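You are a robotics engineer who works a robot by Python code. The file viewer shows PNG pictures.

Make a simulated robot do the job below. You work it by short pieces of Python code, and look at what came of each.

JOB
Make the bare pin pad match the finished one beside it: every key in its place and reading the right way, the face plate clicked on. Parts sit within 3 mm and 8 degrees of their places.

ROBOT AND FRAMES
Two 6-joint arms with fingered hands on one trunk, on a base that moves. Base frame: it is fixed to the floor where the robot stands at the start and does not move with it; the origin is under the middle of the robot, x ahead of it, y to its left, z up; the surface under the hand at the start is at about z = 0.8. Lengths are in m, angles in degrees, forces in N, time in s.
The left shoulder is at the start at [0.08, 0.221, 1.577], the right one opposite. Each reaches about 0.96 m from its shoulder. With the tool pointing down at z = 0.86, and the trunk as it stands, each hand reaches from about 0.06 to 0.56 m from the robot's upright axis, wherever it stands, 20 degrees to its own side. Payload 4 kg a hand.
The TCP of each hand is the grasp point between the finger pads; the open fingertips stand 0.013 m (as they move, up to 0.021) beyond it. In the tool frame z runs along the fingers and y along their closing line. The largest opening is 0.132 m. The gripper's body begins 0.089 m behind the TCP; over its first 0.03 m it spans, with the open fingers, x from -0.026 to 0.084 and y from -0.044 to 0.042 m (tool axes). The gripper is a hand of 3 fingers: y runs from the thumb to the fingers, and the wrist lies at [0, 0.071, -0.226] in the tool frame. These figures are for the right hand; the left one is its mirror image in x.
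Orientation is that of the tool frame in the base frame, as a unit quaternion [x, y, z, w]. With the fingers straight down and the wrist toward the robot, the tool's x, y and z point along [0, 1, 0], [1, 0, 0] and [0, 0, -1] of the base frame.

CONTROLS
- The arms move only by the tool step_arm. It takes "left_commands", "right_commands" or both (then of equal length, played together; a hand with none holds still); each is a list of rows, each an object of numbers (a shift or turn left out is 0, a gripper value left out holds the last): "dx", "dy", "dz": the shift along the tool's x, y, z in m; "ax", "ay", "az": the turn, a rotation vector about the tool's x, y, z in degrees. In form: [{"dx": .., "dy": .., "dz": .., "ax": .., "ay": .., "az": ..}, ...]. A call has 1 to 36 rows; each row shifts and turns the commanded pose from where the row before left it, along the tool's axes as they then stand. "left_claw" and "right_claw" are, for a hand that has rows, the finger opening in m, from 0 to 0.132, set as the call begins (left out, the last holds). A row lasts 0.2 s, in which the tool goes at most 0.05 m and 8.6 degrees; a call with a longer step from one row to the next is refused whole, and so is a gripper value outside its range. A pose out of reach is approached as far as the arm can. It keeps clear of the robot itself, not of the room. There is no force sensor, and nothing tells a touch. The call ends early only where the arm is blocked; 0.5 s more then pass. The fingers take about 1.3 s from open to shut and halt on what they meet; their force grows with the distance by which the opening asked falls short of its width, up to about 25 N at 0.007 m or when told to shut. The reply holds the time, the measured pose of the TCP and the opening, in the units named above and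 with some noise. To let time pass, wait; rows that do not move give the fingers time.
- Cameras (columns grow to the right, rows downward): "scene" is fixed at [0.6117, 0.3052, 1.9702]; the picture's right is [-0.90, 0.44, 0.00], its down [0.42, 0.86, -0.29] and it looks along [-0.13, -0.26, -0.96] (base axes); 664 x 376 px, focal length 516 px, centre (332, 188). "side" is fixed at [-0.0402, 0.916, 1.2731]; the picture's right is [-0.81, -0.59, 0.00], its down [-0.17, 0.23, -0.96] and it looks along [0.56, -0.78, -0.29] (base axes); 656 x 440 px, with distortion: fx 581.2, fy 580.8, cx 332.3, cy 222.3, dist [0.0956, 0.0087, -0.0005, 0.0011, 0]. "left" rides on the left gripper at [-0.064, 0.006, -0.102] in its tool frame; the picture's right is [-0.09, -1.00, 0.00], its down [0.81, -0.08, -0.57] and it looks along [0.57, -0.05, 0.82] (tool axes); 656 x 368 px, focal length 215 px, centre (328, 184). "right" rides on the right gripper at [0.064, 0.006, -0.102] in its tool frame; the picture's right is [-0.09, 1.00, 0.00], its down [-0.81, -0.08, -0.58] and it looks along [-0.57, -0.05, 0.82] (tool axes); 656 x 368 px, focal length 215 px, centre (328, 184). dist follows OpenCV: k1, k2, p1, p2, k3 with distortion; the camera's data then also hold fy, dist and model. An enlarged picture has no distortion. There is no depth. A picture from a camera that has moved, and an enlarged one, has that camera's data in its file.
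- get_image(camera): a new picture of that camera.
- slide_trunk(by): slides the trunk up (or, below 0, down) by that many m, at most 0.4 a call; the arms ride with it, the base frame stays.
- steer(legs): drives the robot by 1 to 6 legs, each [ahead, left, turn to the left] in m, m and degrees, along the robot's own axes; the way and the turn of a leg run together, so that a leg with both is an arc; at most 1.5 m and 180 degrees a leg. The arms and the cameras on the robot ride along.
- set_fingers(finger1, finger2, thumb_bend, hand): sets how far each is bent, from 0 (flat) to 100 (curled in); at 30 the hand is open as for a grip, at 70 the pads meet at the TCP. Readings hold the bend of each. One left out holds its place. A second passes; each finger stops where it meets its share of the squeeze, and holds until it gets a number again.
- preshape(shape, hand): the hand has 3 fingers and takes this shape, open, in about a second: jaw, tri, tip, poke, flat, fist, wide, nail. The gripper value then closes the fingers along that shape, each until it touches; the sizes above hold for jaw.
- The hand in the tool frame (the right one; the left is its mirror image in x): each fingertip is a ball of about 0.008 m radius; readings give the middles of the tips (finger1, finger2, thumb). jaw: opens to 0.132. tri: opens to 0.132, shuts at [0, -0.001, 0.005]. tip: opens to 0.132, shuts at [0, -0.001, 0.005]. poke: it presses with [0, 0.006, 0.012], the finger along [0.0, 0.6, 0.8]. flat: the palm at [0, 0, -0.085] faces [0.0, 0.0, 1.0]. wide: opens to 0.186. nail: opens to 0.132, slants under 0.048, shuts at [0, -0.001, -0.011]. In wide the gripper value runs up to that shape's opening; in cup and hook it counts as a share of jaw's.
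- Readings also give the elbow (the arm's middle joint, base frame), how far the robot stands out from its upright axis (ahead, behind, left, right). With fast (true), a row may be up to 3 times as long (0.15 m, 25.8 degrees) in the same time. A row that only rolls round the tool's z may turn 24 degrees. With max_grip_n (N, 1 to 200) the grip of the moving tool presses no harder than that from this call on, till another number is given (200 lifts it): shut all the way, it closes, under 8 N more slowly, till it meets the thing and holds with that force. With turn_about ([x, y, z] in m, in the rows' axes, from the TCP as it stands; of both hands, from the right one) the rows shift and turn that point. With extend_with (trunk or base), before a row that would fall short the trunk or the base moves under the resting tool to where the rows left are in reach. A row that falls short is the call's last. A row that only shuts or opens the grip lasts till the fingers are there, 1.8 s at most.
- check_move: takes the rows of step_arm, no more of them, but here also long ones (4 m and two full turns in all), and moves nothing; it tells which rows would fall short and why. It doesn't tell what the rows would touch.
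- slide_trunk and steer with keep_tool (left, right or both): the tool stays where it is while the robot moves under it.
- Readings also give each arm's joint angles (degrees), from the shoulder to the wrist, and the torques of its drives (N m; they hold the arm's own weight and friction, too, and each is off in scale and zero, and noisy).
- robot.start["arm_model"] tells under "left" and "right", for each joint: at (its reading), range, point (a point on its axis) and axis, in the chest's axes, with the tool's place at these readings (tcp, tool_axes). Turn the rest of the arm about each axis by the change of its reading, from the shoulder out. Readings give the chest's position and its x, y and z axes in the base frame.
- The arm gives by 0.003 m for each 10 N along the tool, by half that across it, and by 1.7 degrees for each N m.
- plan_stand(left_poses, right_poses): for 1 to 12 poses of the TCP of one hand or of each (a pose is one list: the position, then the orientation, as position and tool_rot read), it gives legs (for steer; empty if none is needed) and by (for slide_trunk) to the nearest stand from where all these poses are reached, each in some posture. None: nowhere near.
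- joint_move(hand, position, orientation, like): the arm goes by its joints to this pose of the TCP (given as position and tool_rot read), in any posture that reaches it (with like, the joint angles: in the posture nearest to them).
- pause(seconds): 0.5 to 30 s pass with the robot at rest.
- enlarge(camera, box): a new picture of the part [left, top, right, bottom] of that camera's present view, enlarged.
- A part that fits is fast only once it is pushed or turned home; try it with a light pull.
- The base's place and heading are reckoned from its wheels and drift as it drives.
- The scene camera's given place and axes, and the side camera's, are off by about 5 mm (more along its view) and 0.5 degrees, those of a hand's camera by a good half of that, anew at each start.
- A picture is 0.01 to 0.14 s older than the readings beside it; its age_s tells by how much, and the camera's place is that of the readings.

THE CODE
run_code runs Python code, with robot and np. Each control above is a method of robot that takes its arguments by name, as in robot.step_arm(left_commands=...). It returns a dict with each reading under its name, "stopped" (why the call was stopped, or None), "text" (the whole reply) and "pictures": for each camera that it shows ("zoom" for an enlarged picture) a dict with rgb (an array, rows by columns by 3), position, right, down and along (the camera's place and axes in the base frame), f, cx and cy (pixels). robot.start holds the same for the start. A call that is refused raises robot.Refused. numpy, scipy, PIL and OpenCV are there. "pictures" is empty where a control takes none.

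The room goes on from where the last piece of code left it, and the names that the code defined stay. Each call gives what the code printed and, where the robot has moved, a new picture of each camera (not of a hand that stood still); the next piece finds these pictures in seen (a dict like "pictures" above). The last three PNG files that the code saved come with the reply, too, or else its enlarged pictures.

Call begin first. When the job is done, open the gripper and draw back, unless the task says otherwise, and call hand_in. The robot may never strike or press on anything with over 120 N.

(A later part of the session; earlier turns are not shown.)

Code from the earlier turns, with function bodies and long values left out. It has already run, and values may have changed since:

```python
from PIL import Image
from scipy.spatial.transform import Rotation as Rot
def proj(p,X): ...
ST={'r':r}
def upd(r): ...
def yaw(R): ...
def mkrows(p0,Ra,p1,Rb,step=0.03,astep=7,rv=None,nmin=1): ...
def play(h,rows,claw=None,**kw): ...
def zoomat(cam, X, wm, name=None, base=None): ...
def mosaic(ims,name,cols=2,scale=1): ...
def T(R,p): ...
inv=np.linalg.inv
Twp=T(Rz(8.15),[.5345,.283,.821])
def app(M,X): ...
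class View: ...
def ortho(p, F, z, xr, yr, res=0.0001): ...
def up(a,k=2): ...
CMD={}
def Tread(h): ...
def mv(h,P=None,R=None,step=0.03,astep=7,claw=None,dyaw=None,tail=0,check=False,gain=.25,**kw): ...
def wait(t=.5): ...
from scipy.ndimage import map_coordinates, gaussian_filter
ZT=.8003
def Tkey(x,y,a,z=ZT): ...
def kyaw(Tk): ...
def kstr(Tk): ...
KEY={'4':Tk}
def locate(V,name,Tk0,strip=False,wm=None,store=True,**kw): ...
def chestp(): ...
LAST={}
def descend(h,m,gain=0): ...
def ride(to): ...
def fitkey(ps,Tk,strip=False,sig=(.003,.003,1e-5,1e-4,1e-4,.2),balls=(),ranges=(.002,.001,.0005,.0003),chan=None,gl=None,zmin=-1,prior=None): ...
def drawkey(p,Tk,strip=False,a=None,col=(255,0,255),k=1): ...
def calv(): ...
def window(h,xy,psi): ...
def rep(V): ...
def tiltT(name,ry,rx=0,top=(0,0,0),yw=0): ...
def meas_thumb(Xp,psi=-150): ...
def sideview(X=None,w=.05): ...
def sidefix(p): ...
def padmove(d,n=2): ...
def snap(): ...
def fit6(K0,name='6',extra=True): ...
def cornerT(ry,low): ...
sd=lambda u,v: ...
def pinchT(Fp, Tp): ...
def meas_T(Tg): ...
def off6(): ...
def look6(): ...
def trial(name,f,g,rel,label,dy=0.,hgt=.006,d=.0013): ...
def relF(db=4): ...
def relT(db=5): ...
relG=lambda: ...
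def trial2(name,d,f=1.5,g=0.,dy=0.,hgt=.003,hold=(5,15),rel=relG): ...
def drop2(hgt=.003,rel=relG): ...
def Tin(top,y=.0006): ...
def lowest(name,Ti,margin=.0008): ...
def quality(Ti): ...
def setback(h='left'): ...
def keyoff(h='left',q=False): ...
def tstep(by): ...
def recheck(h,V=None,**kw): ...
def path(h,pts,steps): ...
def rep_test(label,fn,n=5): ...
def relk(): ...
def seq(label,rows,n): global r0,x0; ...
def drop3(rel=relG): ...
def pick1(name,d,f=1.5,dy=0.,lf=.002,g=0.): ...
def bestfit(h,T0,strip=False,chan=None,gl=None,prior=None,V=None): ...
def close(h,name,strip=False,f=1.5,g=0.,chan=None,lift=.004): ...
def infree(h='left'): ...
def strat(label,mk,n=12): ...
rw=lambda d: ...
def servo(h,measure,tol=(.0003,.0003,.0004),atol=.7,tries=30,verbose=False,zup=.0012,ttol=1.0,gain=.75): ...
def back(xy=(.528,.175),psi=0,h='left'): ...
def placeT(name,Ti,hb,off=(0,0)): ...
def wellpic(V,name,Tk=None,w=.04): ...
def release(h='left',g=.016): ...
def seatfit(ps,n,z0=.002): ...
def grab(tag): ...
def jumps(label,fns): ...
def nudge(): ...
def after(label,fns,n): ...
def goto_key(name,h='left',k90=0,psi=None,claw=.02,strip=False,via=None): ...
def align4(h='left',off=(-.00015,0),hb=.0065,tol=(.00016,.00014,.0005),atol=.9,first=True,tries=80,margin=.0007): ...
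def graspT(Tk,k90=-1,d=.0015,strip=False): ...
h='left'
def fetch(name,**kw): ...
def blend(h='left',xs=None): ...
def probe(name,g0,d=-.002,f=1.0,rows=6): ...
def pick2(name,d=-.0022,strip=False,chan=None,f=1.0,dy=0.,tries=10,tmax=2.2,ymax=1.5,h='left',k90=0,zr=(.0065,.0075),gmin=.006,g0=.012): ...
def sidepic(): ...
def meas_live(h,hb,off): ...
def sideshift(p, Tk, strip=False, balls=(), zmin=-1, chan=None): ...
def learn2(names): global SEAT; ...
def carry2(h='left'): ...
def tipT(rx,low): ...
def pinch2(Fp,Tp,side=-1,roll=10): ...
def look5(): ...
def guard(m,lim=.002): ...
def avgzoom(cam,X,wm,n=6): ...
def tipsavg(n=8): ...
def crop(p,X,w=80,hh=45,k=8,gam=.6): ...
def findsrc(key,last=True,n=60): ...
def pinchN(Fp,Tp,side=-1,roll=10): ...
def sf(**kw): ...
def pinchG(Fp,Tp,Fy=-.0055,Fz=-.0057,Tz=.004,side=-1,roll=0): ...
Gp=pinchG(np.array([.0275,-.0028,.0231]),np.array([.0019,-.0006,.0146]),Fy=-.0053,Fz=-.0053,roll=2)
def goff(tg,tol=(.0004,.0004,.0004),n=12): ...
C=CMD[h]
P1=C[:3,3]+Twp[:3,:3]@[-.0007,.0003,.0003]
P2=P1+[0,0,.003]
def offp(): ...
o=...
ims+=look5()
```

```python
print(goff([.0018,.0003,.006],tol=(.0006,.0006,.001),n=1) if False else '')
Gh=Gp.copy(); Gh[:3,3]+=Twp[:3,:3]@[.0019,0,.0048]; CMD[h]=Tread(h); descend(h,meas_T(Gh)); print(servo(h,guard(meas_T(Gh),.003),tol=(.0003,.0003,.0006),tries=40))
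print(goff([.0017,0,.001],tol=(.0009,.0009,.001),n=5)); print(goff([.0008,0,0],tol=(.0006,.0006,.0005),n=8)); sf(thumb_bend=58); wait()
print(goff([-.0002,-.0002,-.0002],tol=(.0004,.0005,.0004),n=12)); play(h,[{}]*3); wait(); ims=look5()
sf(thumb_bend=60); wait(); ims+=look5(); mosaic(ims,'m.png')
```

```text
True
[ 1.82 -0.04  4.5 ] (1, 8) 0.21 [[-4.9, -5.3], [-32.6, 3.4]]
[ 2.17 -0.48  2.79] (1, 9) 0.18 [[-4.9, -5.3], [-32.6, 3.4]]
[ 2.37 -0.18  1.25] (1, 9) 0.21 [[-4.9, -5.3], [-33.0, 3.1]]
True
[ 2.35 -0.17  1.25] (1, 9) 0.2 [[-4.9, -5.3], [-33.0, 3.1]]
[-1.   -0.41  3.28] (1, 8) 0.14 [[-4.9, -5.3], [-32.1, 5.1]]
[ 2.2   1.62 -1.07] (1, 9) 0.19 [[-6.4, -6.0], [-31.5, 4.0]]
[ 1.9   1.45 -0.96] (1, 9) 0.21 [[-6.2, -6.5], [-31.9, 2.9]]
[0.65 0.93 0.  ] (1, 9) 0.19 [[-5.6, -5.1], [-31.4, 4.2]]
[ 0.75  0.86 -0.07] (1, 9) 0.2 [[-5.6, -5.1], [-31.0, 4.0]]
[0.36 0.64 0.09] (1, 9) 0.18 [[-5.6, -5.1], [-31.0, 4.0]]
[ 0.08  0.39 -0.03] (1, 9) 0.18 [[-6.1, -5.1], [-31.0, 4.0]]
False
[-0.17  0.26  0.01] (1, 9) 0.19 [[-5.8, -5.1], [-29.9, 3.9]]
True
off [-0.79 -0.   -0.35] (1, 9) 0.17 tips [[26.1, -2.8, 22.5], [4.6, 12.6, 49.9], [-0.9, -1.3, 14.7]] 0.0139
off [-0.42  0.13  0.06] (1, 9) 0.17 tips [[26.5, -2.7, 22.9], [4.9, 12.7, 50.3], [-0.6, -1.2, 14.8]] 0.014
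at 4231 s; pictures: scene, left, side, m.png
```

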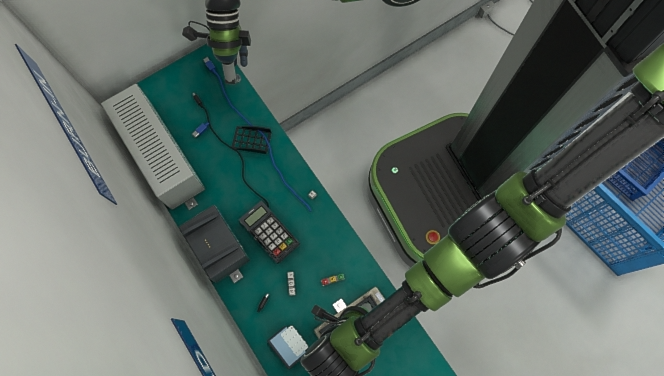

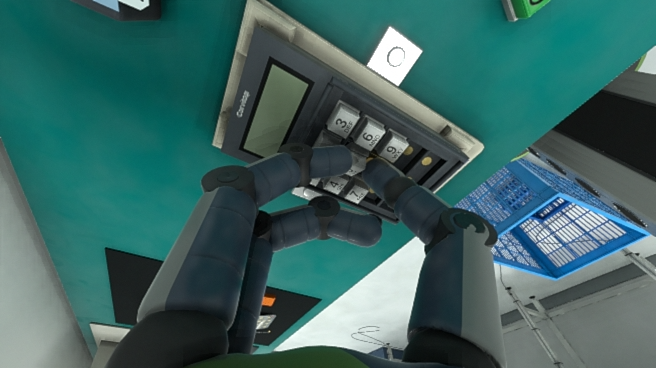

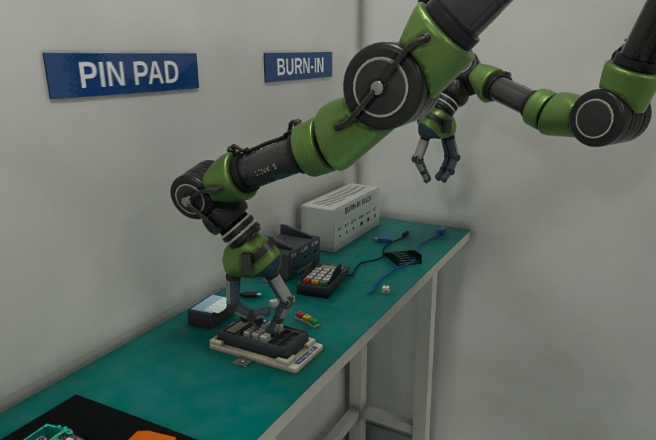

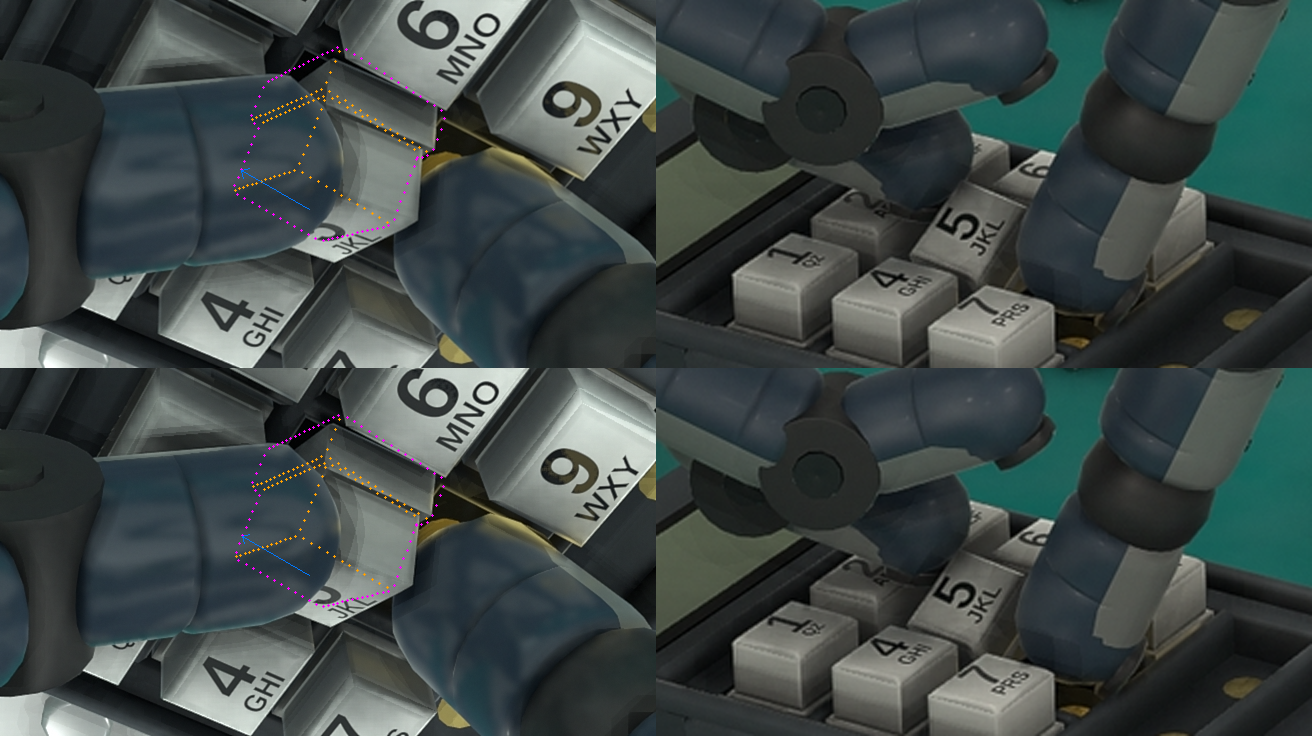

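```python
print(ST['r']['left_bend'])
print(goff([.0005,-.0002,.0004],tol=(.0004,.0005,.0004),n=6)); play(h,[{}]*3); wait(); ims=look5()
r=sf(thumb_bend=60); print(r['text'][:600]); wait(); ims+=look5(); mosaic(ims,'m.png')
```

```text
[78.0, 93.0, 57.0]
[-0.42  0.14  0.07] (1, 9) 0.17 [[-5.8, -5.1], [-29.9, 4.0]]
[-0.42 -0.39 -0.29] (1, 9) 0.19 [[-5.8, -5.1], [-29.3, 2.9]]
[-0.27 -0.73 -0.11] (1, 9) 0.18 [[-5.8, -5.1], [-29.3, 2.9]]
[ 0.24 -0.88  0.03] (1, 8) 0.13 [[-5.8, -5.1], [-27.5, 2.7]]
[ 1.03 -0.89  0.44] (1, 9) 0.14 [[-5.8, -5.1], [-27.5, 2.7]]
[ 0.99 -0.87  0.42] (1, 9) 0.16 [[-5.8, -5.1], [-27.5, 2.7]]
False
off [ 0.8  -0.83  0.42] (1, 9) 0.16 tips [[27.8, -3.6, 23.3], [6.0, 11.8, 50.6], [2.7, -0.9, 16.4]] 0.0122
clock: 4240.4
left_position: [0.5604, 0.2945, 0.8412]
left_tool_rot: [0.484, 0.875, 0.007, -0.023]
left_finger_gap: 0.011
left_shape: fingers
left_bend: [78.0, 93.0, 58.0]
left_fingertips: [[-0.0128, -0.0046, -0.006], [0.0123, -0.0198, -0.0311], [-0.0002, -0.0274, 0.0032]]
left_joint angles: [10.7, 36.0, 0.0, 32.4, 12.3, -107.1, 21.8]
left_joint torques: [-1.21, 17.91, -0.14, 4.97, 0.92, -0.31, -0.08]
left_elbow: [0.3273, 0.2705, 1.2302]
right_position: [0.5407, -0.2984, 0.9883]
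right_tool_rot: [0.966, -0.259, -0.001, -0.001]
right_finger_gap: 0.0194
right_shape: tip
right_bend: [64.0, 64.0, 6
off [ 0.31 -1.27  0.96] (1, 9) 0.17 tips [[28.4, -2.9, 23.5], [5.5, 11.3, 51.1], [3.4, -1.7, 14.3]] 0.0108
at 4241 s; pictures: scene, left, side, m.png
```

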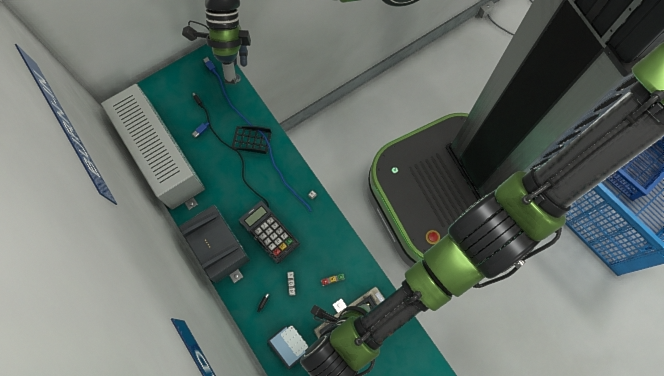

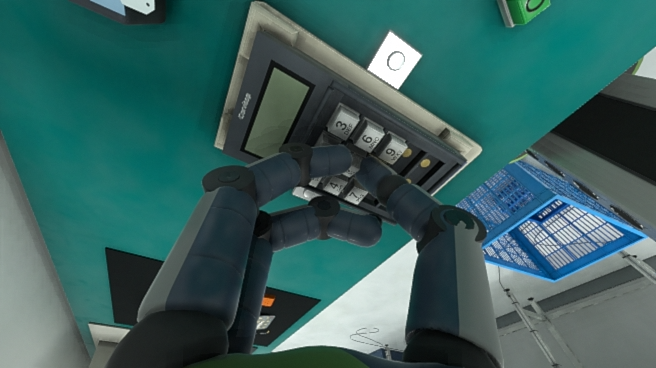

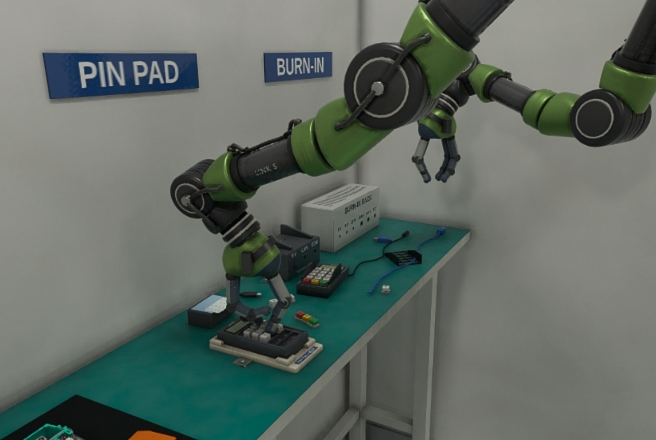

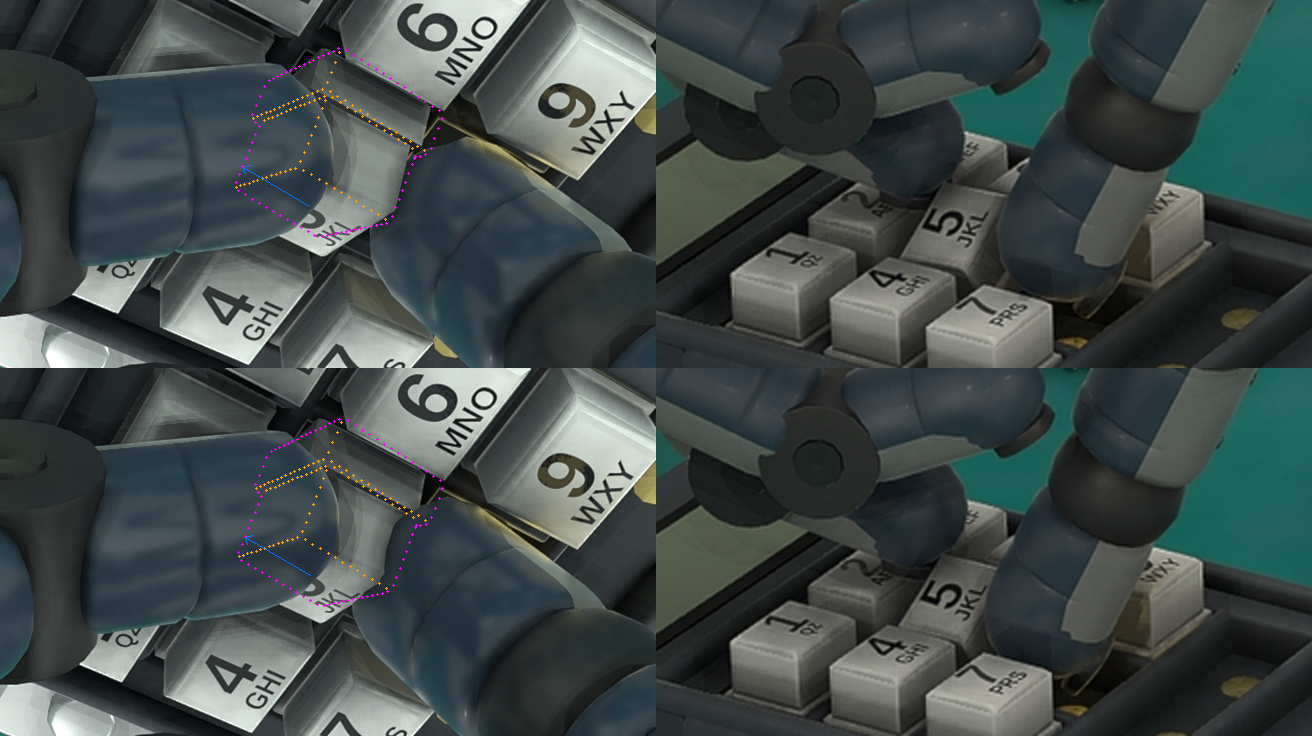

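```python
CMD[h]=Tread(h); padmove([-.0002,.0006,.003],4); ims=look5(); mosaic(ims,'m.png'); print(ST['r']['left_bend'])
```

```text
off [-0.31 -2.17  2.91] (1, 9) 0.16 tips [[28.4, -4.1, 25.3], [4.9, 10.4, 53.0], [4.1, -1.6, 15.7]] 0.0112
[77.0, 93.0, 61.0]
at 4243 s; pictures: scene, side, m.png
```

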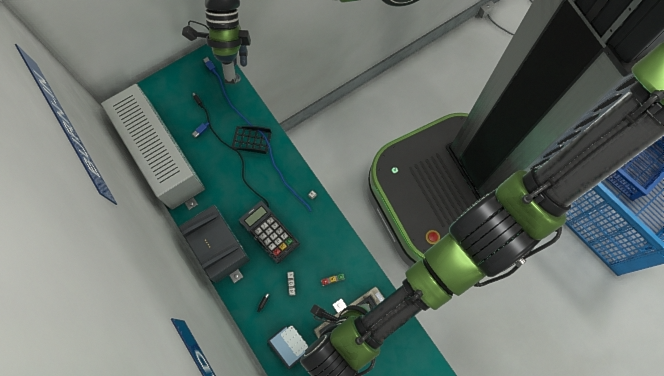

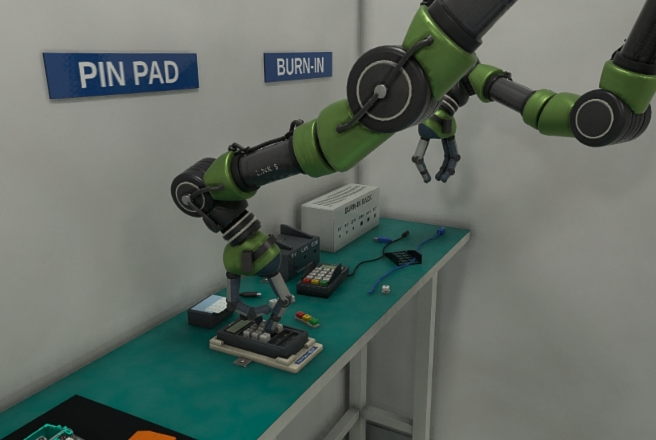

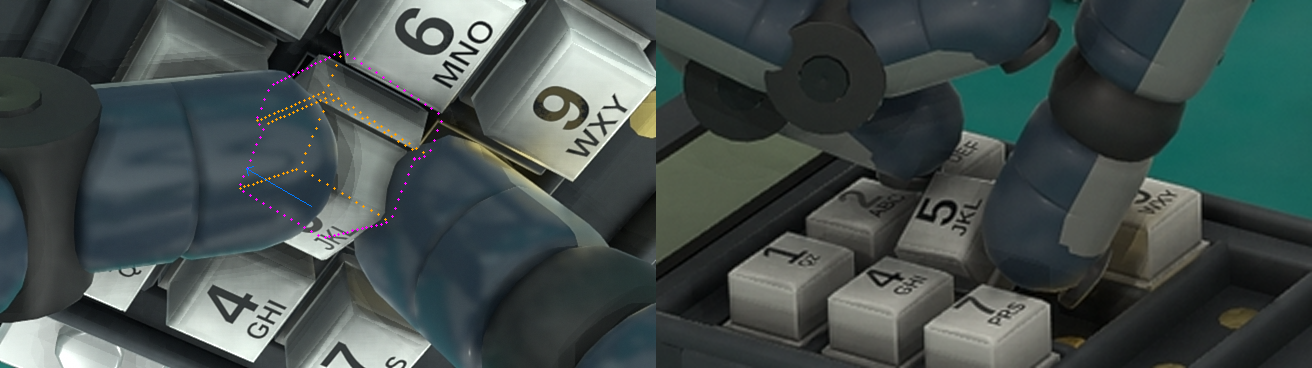

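```python
CMD[h]=Tread(h); padmove([0,.002,.007],7); ims=look5(); mosaic(ims,'m.png'); print(ST['r']['left_bend'])
```

```text
off [-0.04  0.35 11.52] (2, 8) 0.13 tips [[29.3, -1.5, 34.3], [5.1, 12.9, 61.6], [4.4, 0.9, 24.3]] 0.0112
[77.0, 93.0, 61.0]
at 4245 s; pictures: scene, left, side, m.png
```

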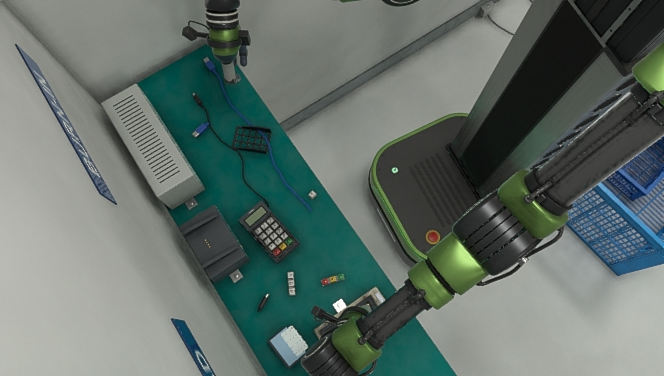

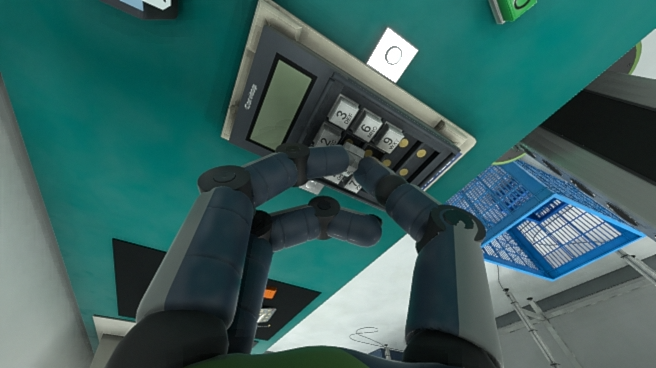

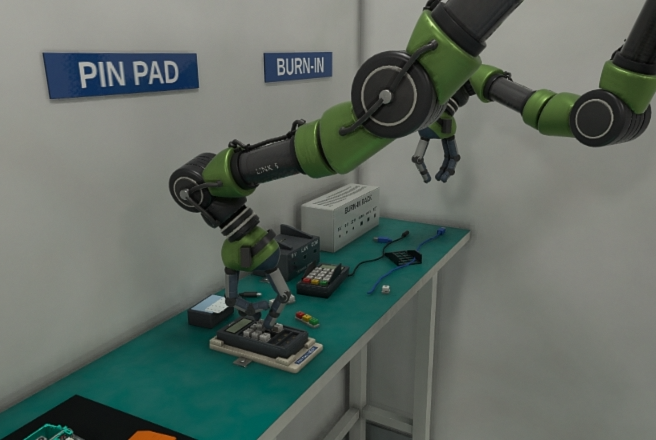

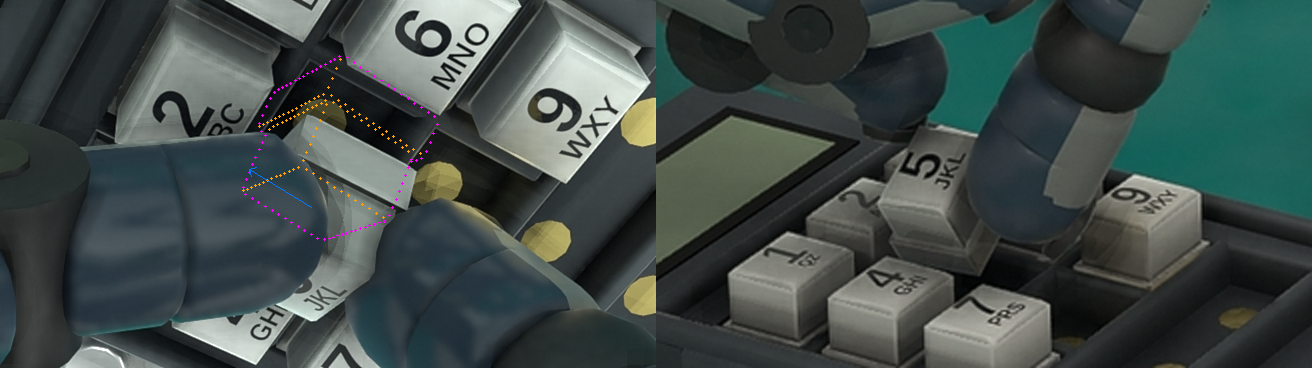

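```python
ride(chestp()[2]+.02); wait(); V=View(h); print(V.n,V.err)
def balls2(V):
    B=[]; tp=np.array(ST['r']['left_fingertips'])
    for s in (0,.005,.01,.015,.02): B+= [np.array([-.012,-.0045,-.0052])+s*np.array([0,.96,-.28]), np.array([0,tp[2,1],.004])+s*np.array([0,-.5,-.86])]
    return app(V.Tt,np.array(B))
res=[]; M=inv(inv(Twp)@Gp)
p=V.z(app(V.Tt@M,[.016,0,.010]),.05)
for ang in (25,30,35):
  for y0 in (-.003,-.0015,0):
    R_=Rot.from_rotvec([-np.radians(ang),0,0]).as_matrix(); K=T(R_,np.array([.0172,y0,.0178])-R_@[0,-.0065,.0123])
    Tk,e=fitkey(p,V.Tt@M@K,sig=(.002,.002,.0007,.15,.1,.1),balls=balls2(V),ranges=(.0015,.0008,.0005,.0004)); res.append((e[1]/e[2],e,inv(V.Tt)@Tk))
res.sort(key=lambda r:-r[0])
for r in res[:3]: print(r[1],kstr(inv(M)@r[2]))
Ti5=res[0][2]; ps,_=zoomat('side',app(V.Tt@Ti5,[0,0,.006]),.05); mosaic([drawkey(p,V.Tt@Ti5),up(ps['rgb'][128:312,164:492],2)],'m.png')
for xy in [(.53,.39),(.52,.38),(.55,.40),(.528,.112)]: print(xy,[window(h,xy,ps_) for ps_ in (32,0,-45)])
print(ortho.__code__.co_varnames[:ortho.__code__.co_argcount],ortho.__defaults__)
```

```text
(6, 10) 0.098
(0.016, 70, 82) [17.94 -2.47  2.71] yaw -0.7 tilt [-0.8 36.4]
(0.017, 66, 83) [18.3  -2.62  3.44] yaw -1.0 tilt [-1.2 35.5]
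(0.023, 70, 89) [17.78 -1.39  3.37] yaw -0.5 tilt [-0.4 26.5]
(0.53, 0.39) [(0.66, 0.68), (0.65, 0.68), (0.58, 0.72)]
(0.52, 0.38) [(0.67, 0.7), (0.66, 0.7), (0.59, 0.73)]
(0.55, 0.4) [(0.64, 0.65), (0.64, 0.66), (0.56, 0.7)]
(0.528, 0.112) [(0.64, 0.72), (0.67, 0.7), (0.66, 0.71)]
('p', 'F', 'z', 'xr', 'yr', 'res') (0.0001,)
at 4247 s; pictures: scene, right, left, side, m.png
```

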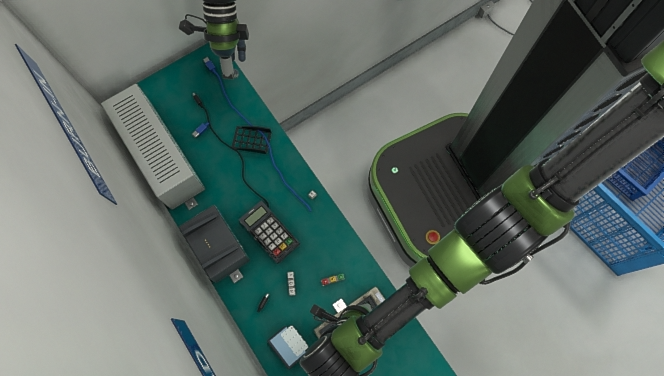

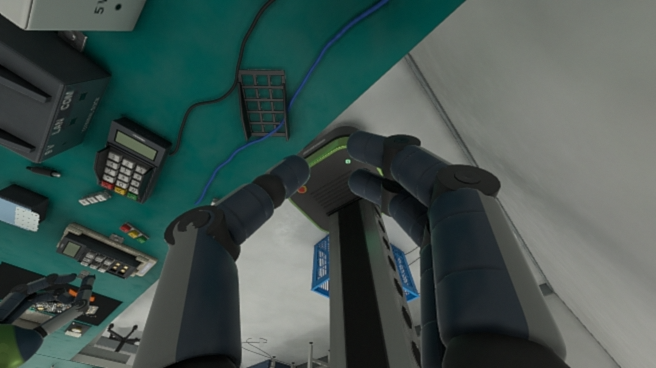

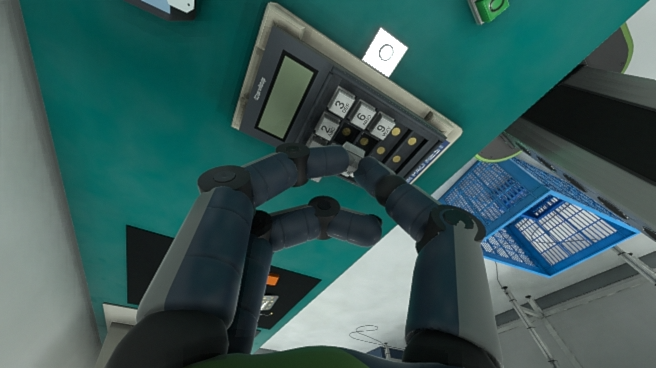

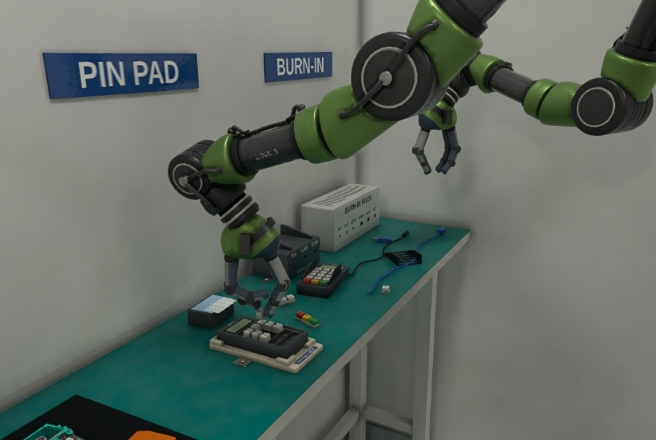

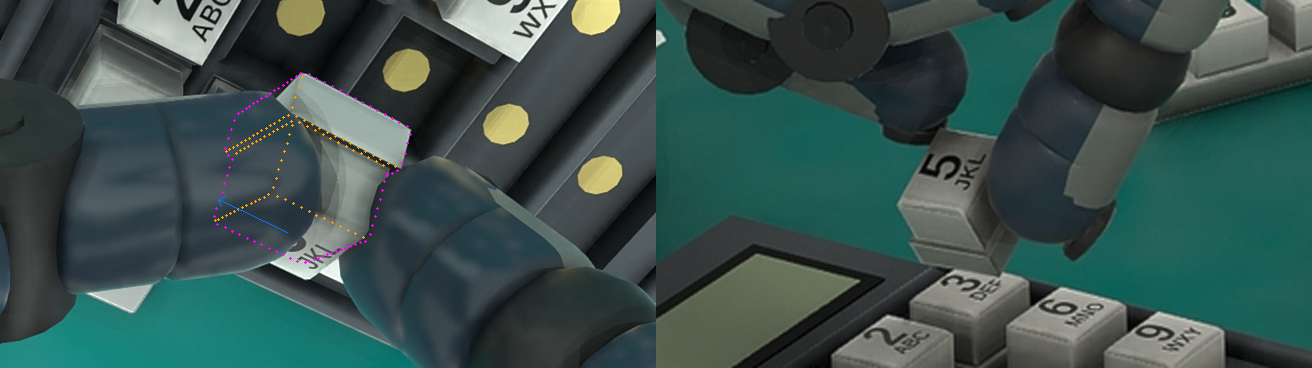

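```python
Ti5=res[2][2]; CMD[h]=Tread(h)
mv(h,[.542,.392,chestp()[2]-.659],step=.008,gain=0,check=True); wait()
def lowz(Ti,Tt): return app(Tt@Ti,np.array([[a*.00635,b*.00735,0] for a in(-1,1) for b in(-1,1)]))[:,2].min()
V=View(h,False); print(lowz(Ti5,V.Tt)-ZT); ride(chestp()[2]-(lowz(Ti5,V.Tt)-ZT)+.004); wait()
V=View(h,False); print(lowz(Ti5,V.Tt)-ZT,(V.Tt@Ti5)[:3,3])
p=V.z(app(V.Tt@Ti5,[0,0,.006]),.05); ps,_=zoomat('side',app(V.Tt@Ti5,[0,0,.006]),.05); mosaic([drawkey(p,V.Tt@Ti5),up(ps['rgb'][128:312,164:492],2)],'m.png')
```

```text
0.05293317413616461
0.003943677330632167 [0.5343 0.3797 0.8077]
at 4252 s; pictures: scene, right, left, side, m.png
```

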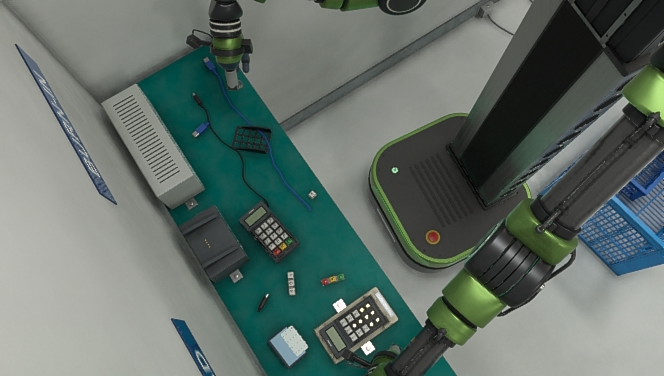

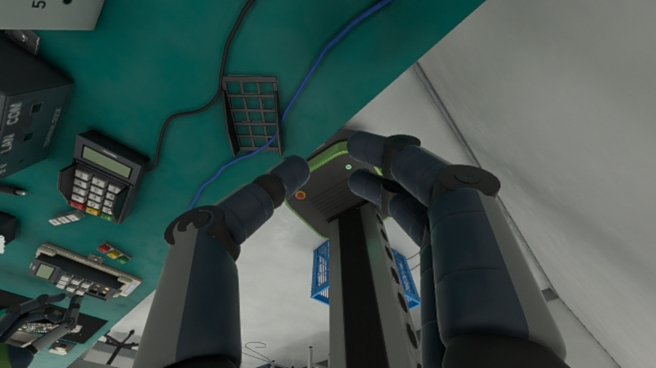

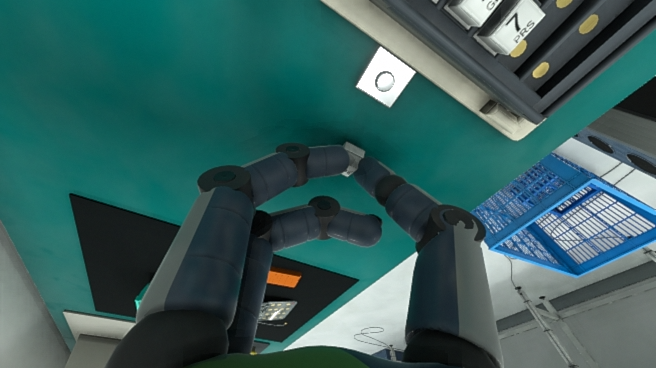

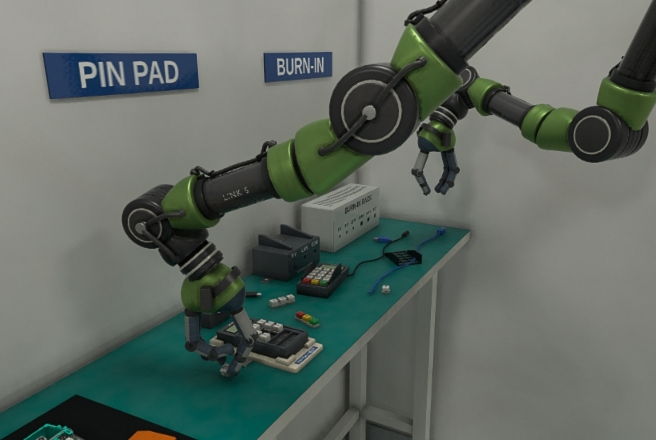

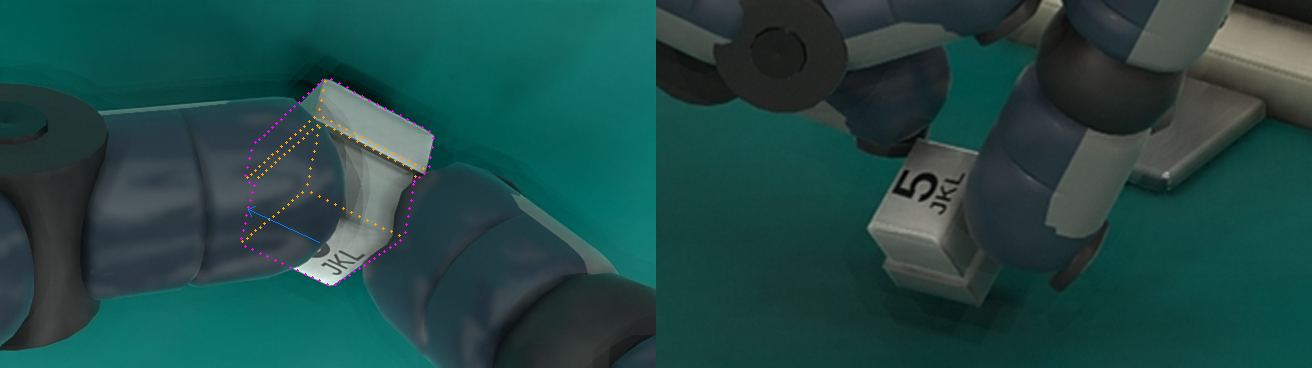

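```python
CMD[h]=Tread(h); mv(h,CMD[h][:3,3]-[0,0,.0036],step=.001,gain=0); wait(); V=View(h,False); print(lowz(Ti5,V.Tt)-ZT)
sf(thumb_bend=54); wait(); V=View(h,False); Tg=V.Tt@Ti5
p=V.z(app(Tg,[0,0,.006]),.05); ps,_=zoomat('side',app(Tg,[0,0,.006]),.05); mosaic([p['rgb'],up(ps['rgb'][128:312,164:492],2)],'m.png')
```

```text
0.0009354328073145624
at 4255 s; pictures: scene, left, side, m.png
```

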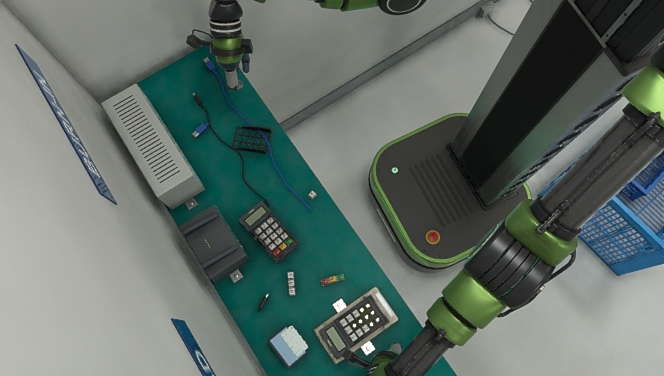

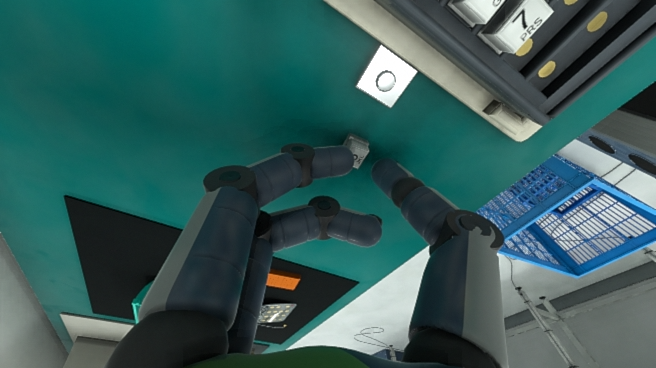

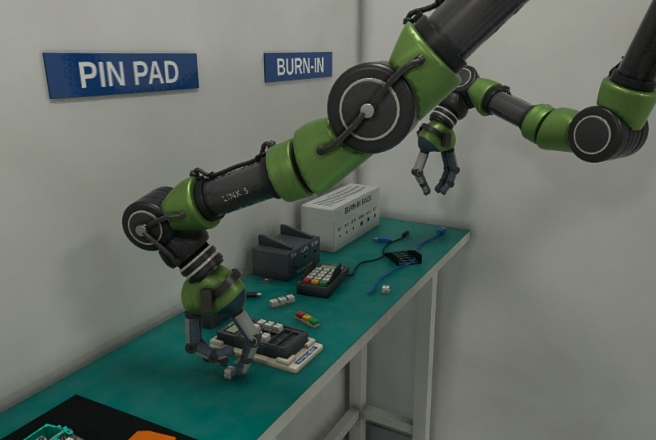

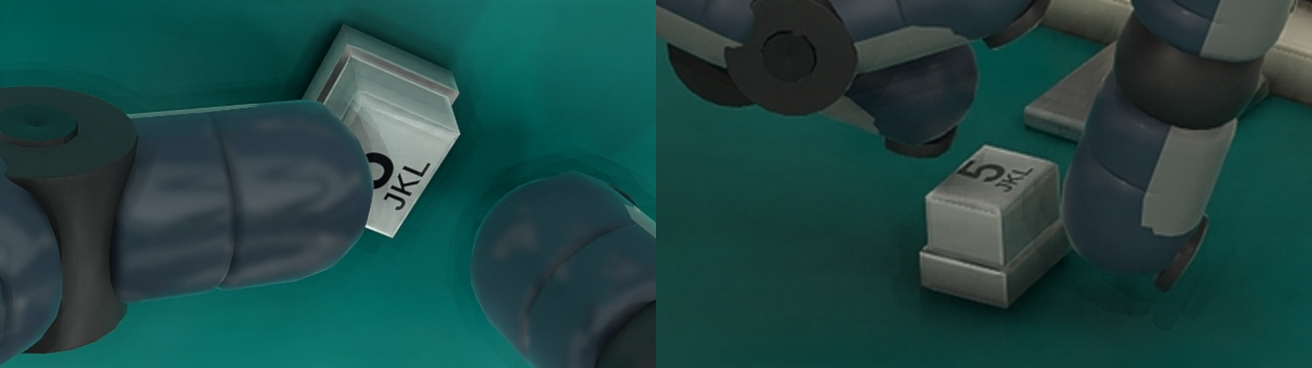

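```python
CMD[h]=Tread(h); mv(h,CMD[h][:3,3]+[0,0,.012],step=.004,gain=0); wait()
V=View(h,False); Tk,a=locate(V,'5',Tkey(*(Tg[:2,3]+[-.001,-.001]),10),ranges=(.004,.002,.001,.0005,.0003))
from scipy.ndimage import map_coordinates
def tipedge(which):
    V=View(h,False); c={'t':np.array([0,-.030,.004]),'f':np.array([-.012,-.005,-.005])}[which]; p=V.z(app(V.Tt,[-.006,-.017,0]),.06)
    d=np.array([0,1 if which=='t' else -1,0.]); s=np.linspace(0,.016,321); uv=proj(p,app(V.Tt,c+s[:,None]*d))
    A=p['rgb'].astype(float); g=A[...,1]-A[...,0]; v=map_coordinates(gaussian_filter(g,1.2),[uv[:,1],uv[:,0]],order=1); k=np.argmax(np.abs(np.gradient(v))); return round((c[1]+s[k]*d[1])*1000,2),p
for b in (57,57.3,57.6,58,58.5,59,59.4,60,59.4,59,58.5,58,57,55):
    sf(thumb_bend=b); e,p=tipedge('t'); print(b,e,end='; ')
print()
for b in (78,78.3,78.6,79,78.6,78.3,78,77.5,77,78):
    sf(finger1=b); e,p=tipedge('f'); print(b,e,end='; ')
mosaic([a,p['rgb']],'m.png')
```

```text
5 [532.65 377.57 800.3 ] yaw 12.9 tilt [ 0. -0.] (0.016, 134, 136)
57 -22.85; 57.3 -21.15; 57.6 -21.15; 58 -21.15; 58.5 -20.35; 59 -18.55; 59.4 -18.55; 60 -16.7; 59.4 -18.55; 59 -18.55; 58.5 -19.4; 58 -21.15; 57 -22.85; 55 -24.55; 
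78 -13.8; 78.3 -13.8; 78.6 -13.8; 79 -15.25; 78.6 -13.85; 78.3 -13.8; 78 -13.8; 77.5 -11.8; 77 -11.75; 78 -13.3;
at 4278 s; pictures: scene, left, side, m.png
```

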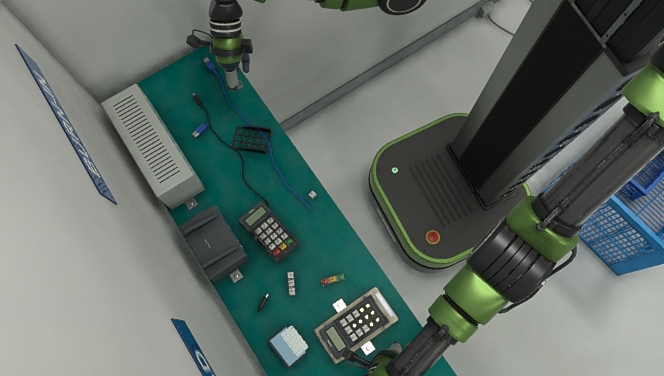

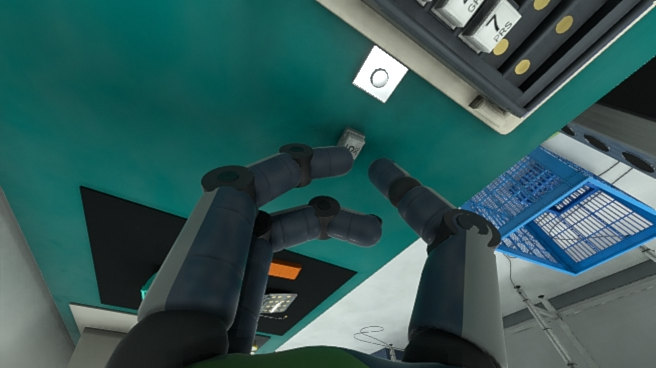

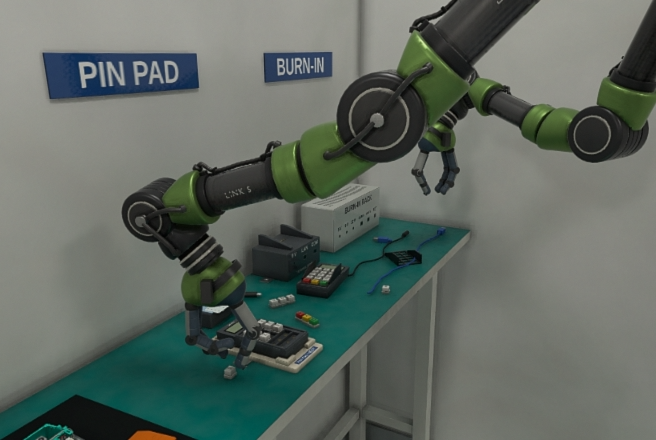

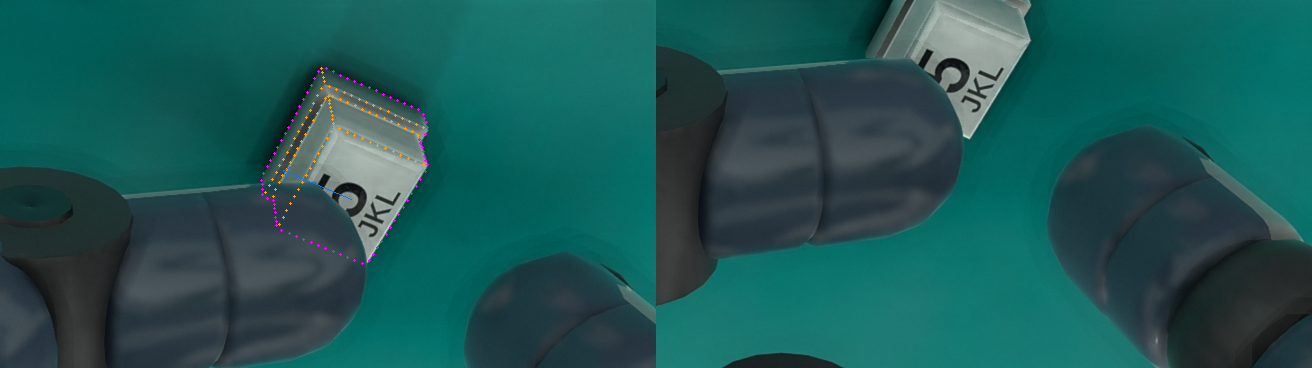

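```python
FT=np.array([-.012,-.0053,-.0053])
def graspN(Tk,F=(.0118,.0004,.0196),Tz=.0112,Ty=-.0277):
    F=np.array(F); Tt_=np.array([0,Ty,.004]); L=np.linalg.norm(FT-Tt_); dz=F[2]-Tz; w=np.array([np.sqrt(L*L-dz*dz-F[1]**2),F[1],dz])/L
    Tk=Tkey(*Tk[:2,3],kyaw(Tk))@T(np.eye(3),[0,0,Tk[2,3]-ZT])
    R_=Rot.align_vectors([Tk[:3,:3]@w,[0,0,-1]],[(FT-Tt_)/L,[0,0,1]],weights=[1e4,1])[0].as_matrix()
    return T(R_,app(Tk,F)-R_@FT)
THY=[-.031]
def balls2(V):
    B=[]
    for s in (0,.005,.01,.015,.02): B+= [FT+s*np.array([0,.96,-.28]), np.array([0,THY[0],.004])+s*np.array([0,-.5,-.86])]
    return app(V.Tt,np.array(B))
def meas_pickN(name,off=(0,0,0),**kw):
    def m():
        V=View(h,False); p=V.z(app(KEY[name],[0,0,.007]),.05); T0=KEY[name].copy(); T0[2,3]=ZT
        Tk,e=fitkey(p,T0,sig=(.003,.003,.0005,1e-4,1e-4,.2),balls=balls2(V)); LAST.update(V=V,p=p,Tk=Tk,e=e)
        if e[0]>.12 or e[1]<.6*e[2]: Image.fromarray(drawkey(p,Tk)).save('bad.png'); raise Exception('bad fit %s'%(e,))
        KEY[name]=Tk; G=graspN(Tk,**kw); G[:3,3]+=Tk[:3,:3]@np.array(off); return V.Tt,G
    return m
def lookN(Tk,V=None,strip=False):
    V=V or View(h,False); p=V.z(app(Tk,[0,0,.007]),.085 if strip else .05); ps,_=zoomat('side',app(Tk,[0,0,.012]),.05)
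    return [drawkey(p,Tk,strip),up(ps['rgb'][128:312,164:492],2)]
sf(thumb_bend=57,finger1=78); G=graspN(KEY['5']); print(yaw(G[:3,:3]),G[:3,2],G[:3,3],window(h,G[:2,3],yaw(G[:3,:3])),chestp()[2]-G[2,3],CMD[h][2,3])
```

```text
41.95232448916025 [-0.0342 -0.0084 -0.9994] [0.5398 0.393  0.8146] (0.65, 0.67) 0.6660618774948363 0.8327
at 4279 s; pictures: scene, side
```

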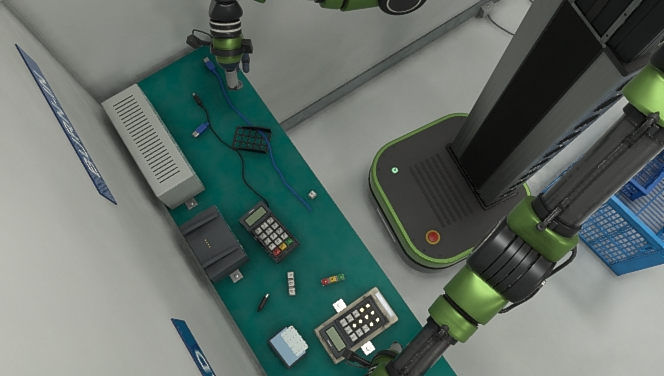

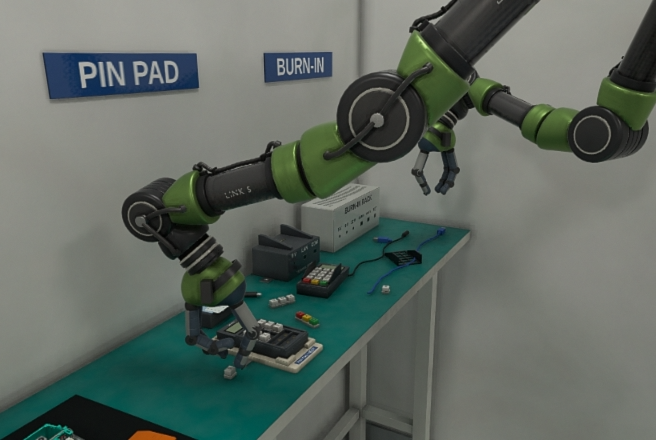

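```python
CMD[h]=Tread(h); descend(h,meas_pickN('5',(.0012,0,.008))); descend(h,meas_pickN('5',(.0012,0,.0045))); print(servo(h,meas_pickN('5',(.0012,0,.0042)),tol=(.0004,.0004,.0006),tries=30))
descend(h,meas_pickN('5',(.0012,0,.0008))); m=meas_pickN('5',(.0008,0,.0002)); print(servo(h,m,tol=(.0003,.0003,.0003),tries=40),LAST['tries'],kstr(KEY['5']),LAST['e'])
ims=lookN(KEY['5']); mosaic(ims,'m.png')
p=avgzoom('side',app(KEY['5'],[0,0,.01]),.05,4); a,f=crop(p,app(KEY['5'],[0,0,.01]),180,110,7,.7); Image.fromarray(a).save('a.png')
```

```text
True
True 3 [532.34 377.16 799.63] yaw 12.7 tilt [ 0. -0.] (0.022, 135, 135)
at 4292 s; pictures: scene, left, side, m.png, a.png
```

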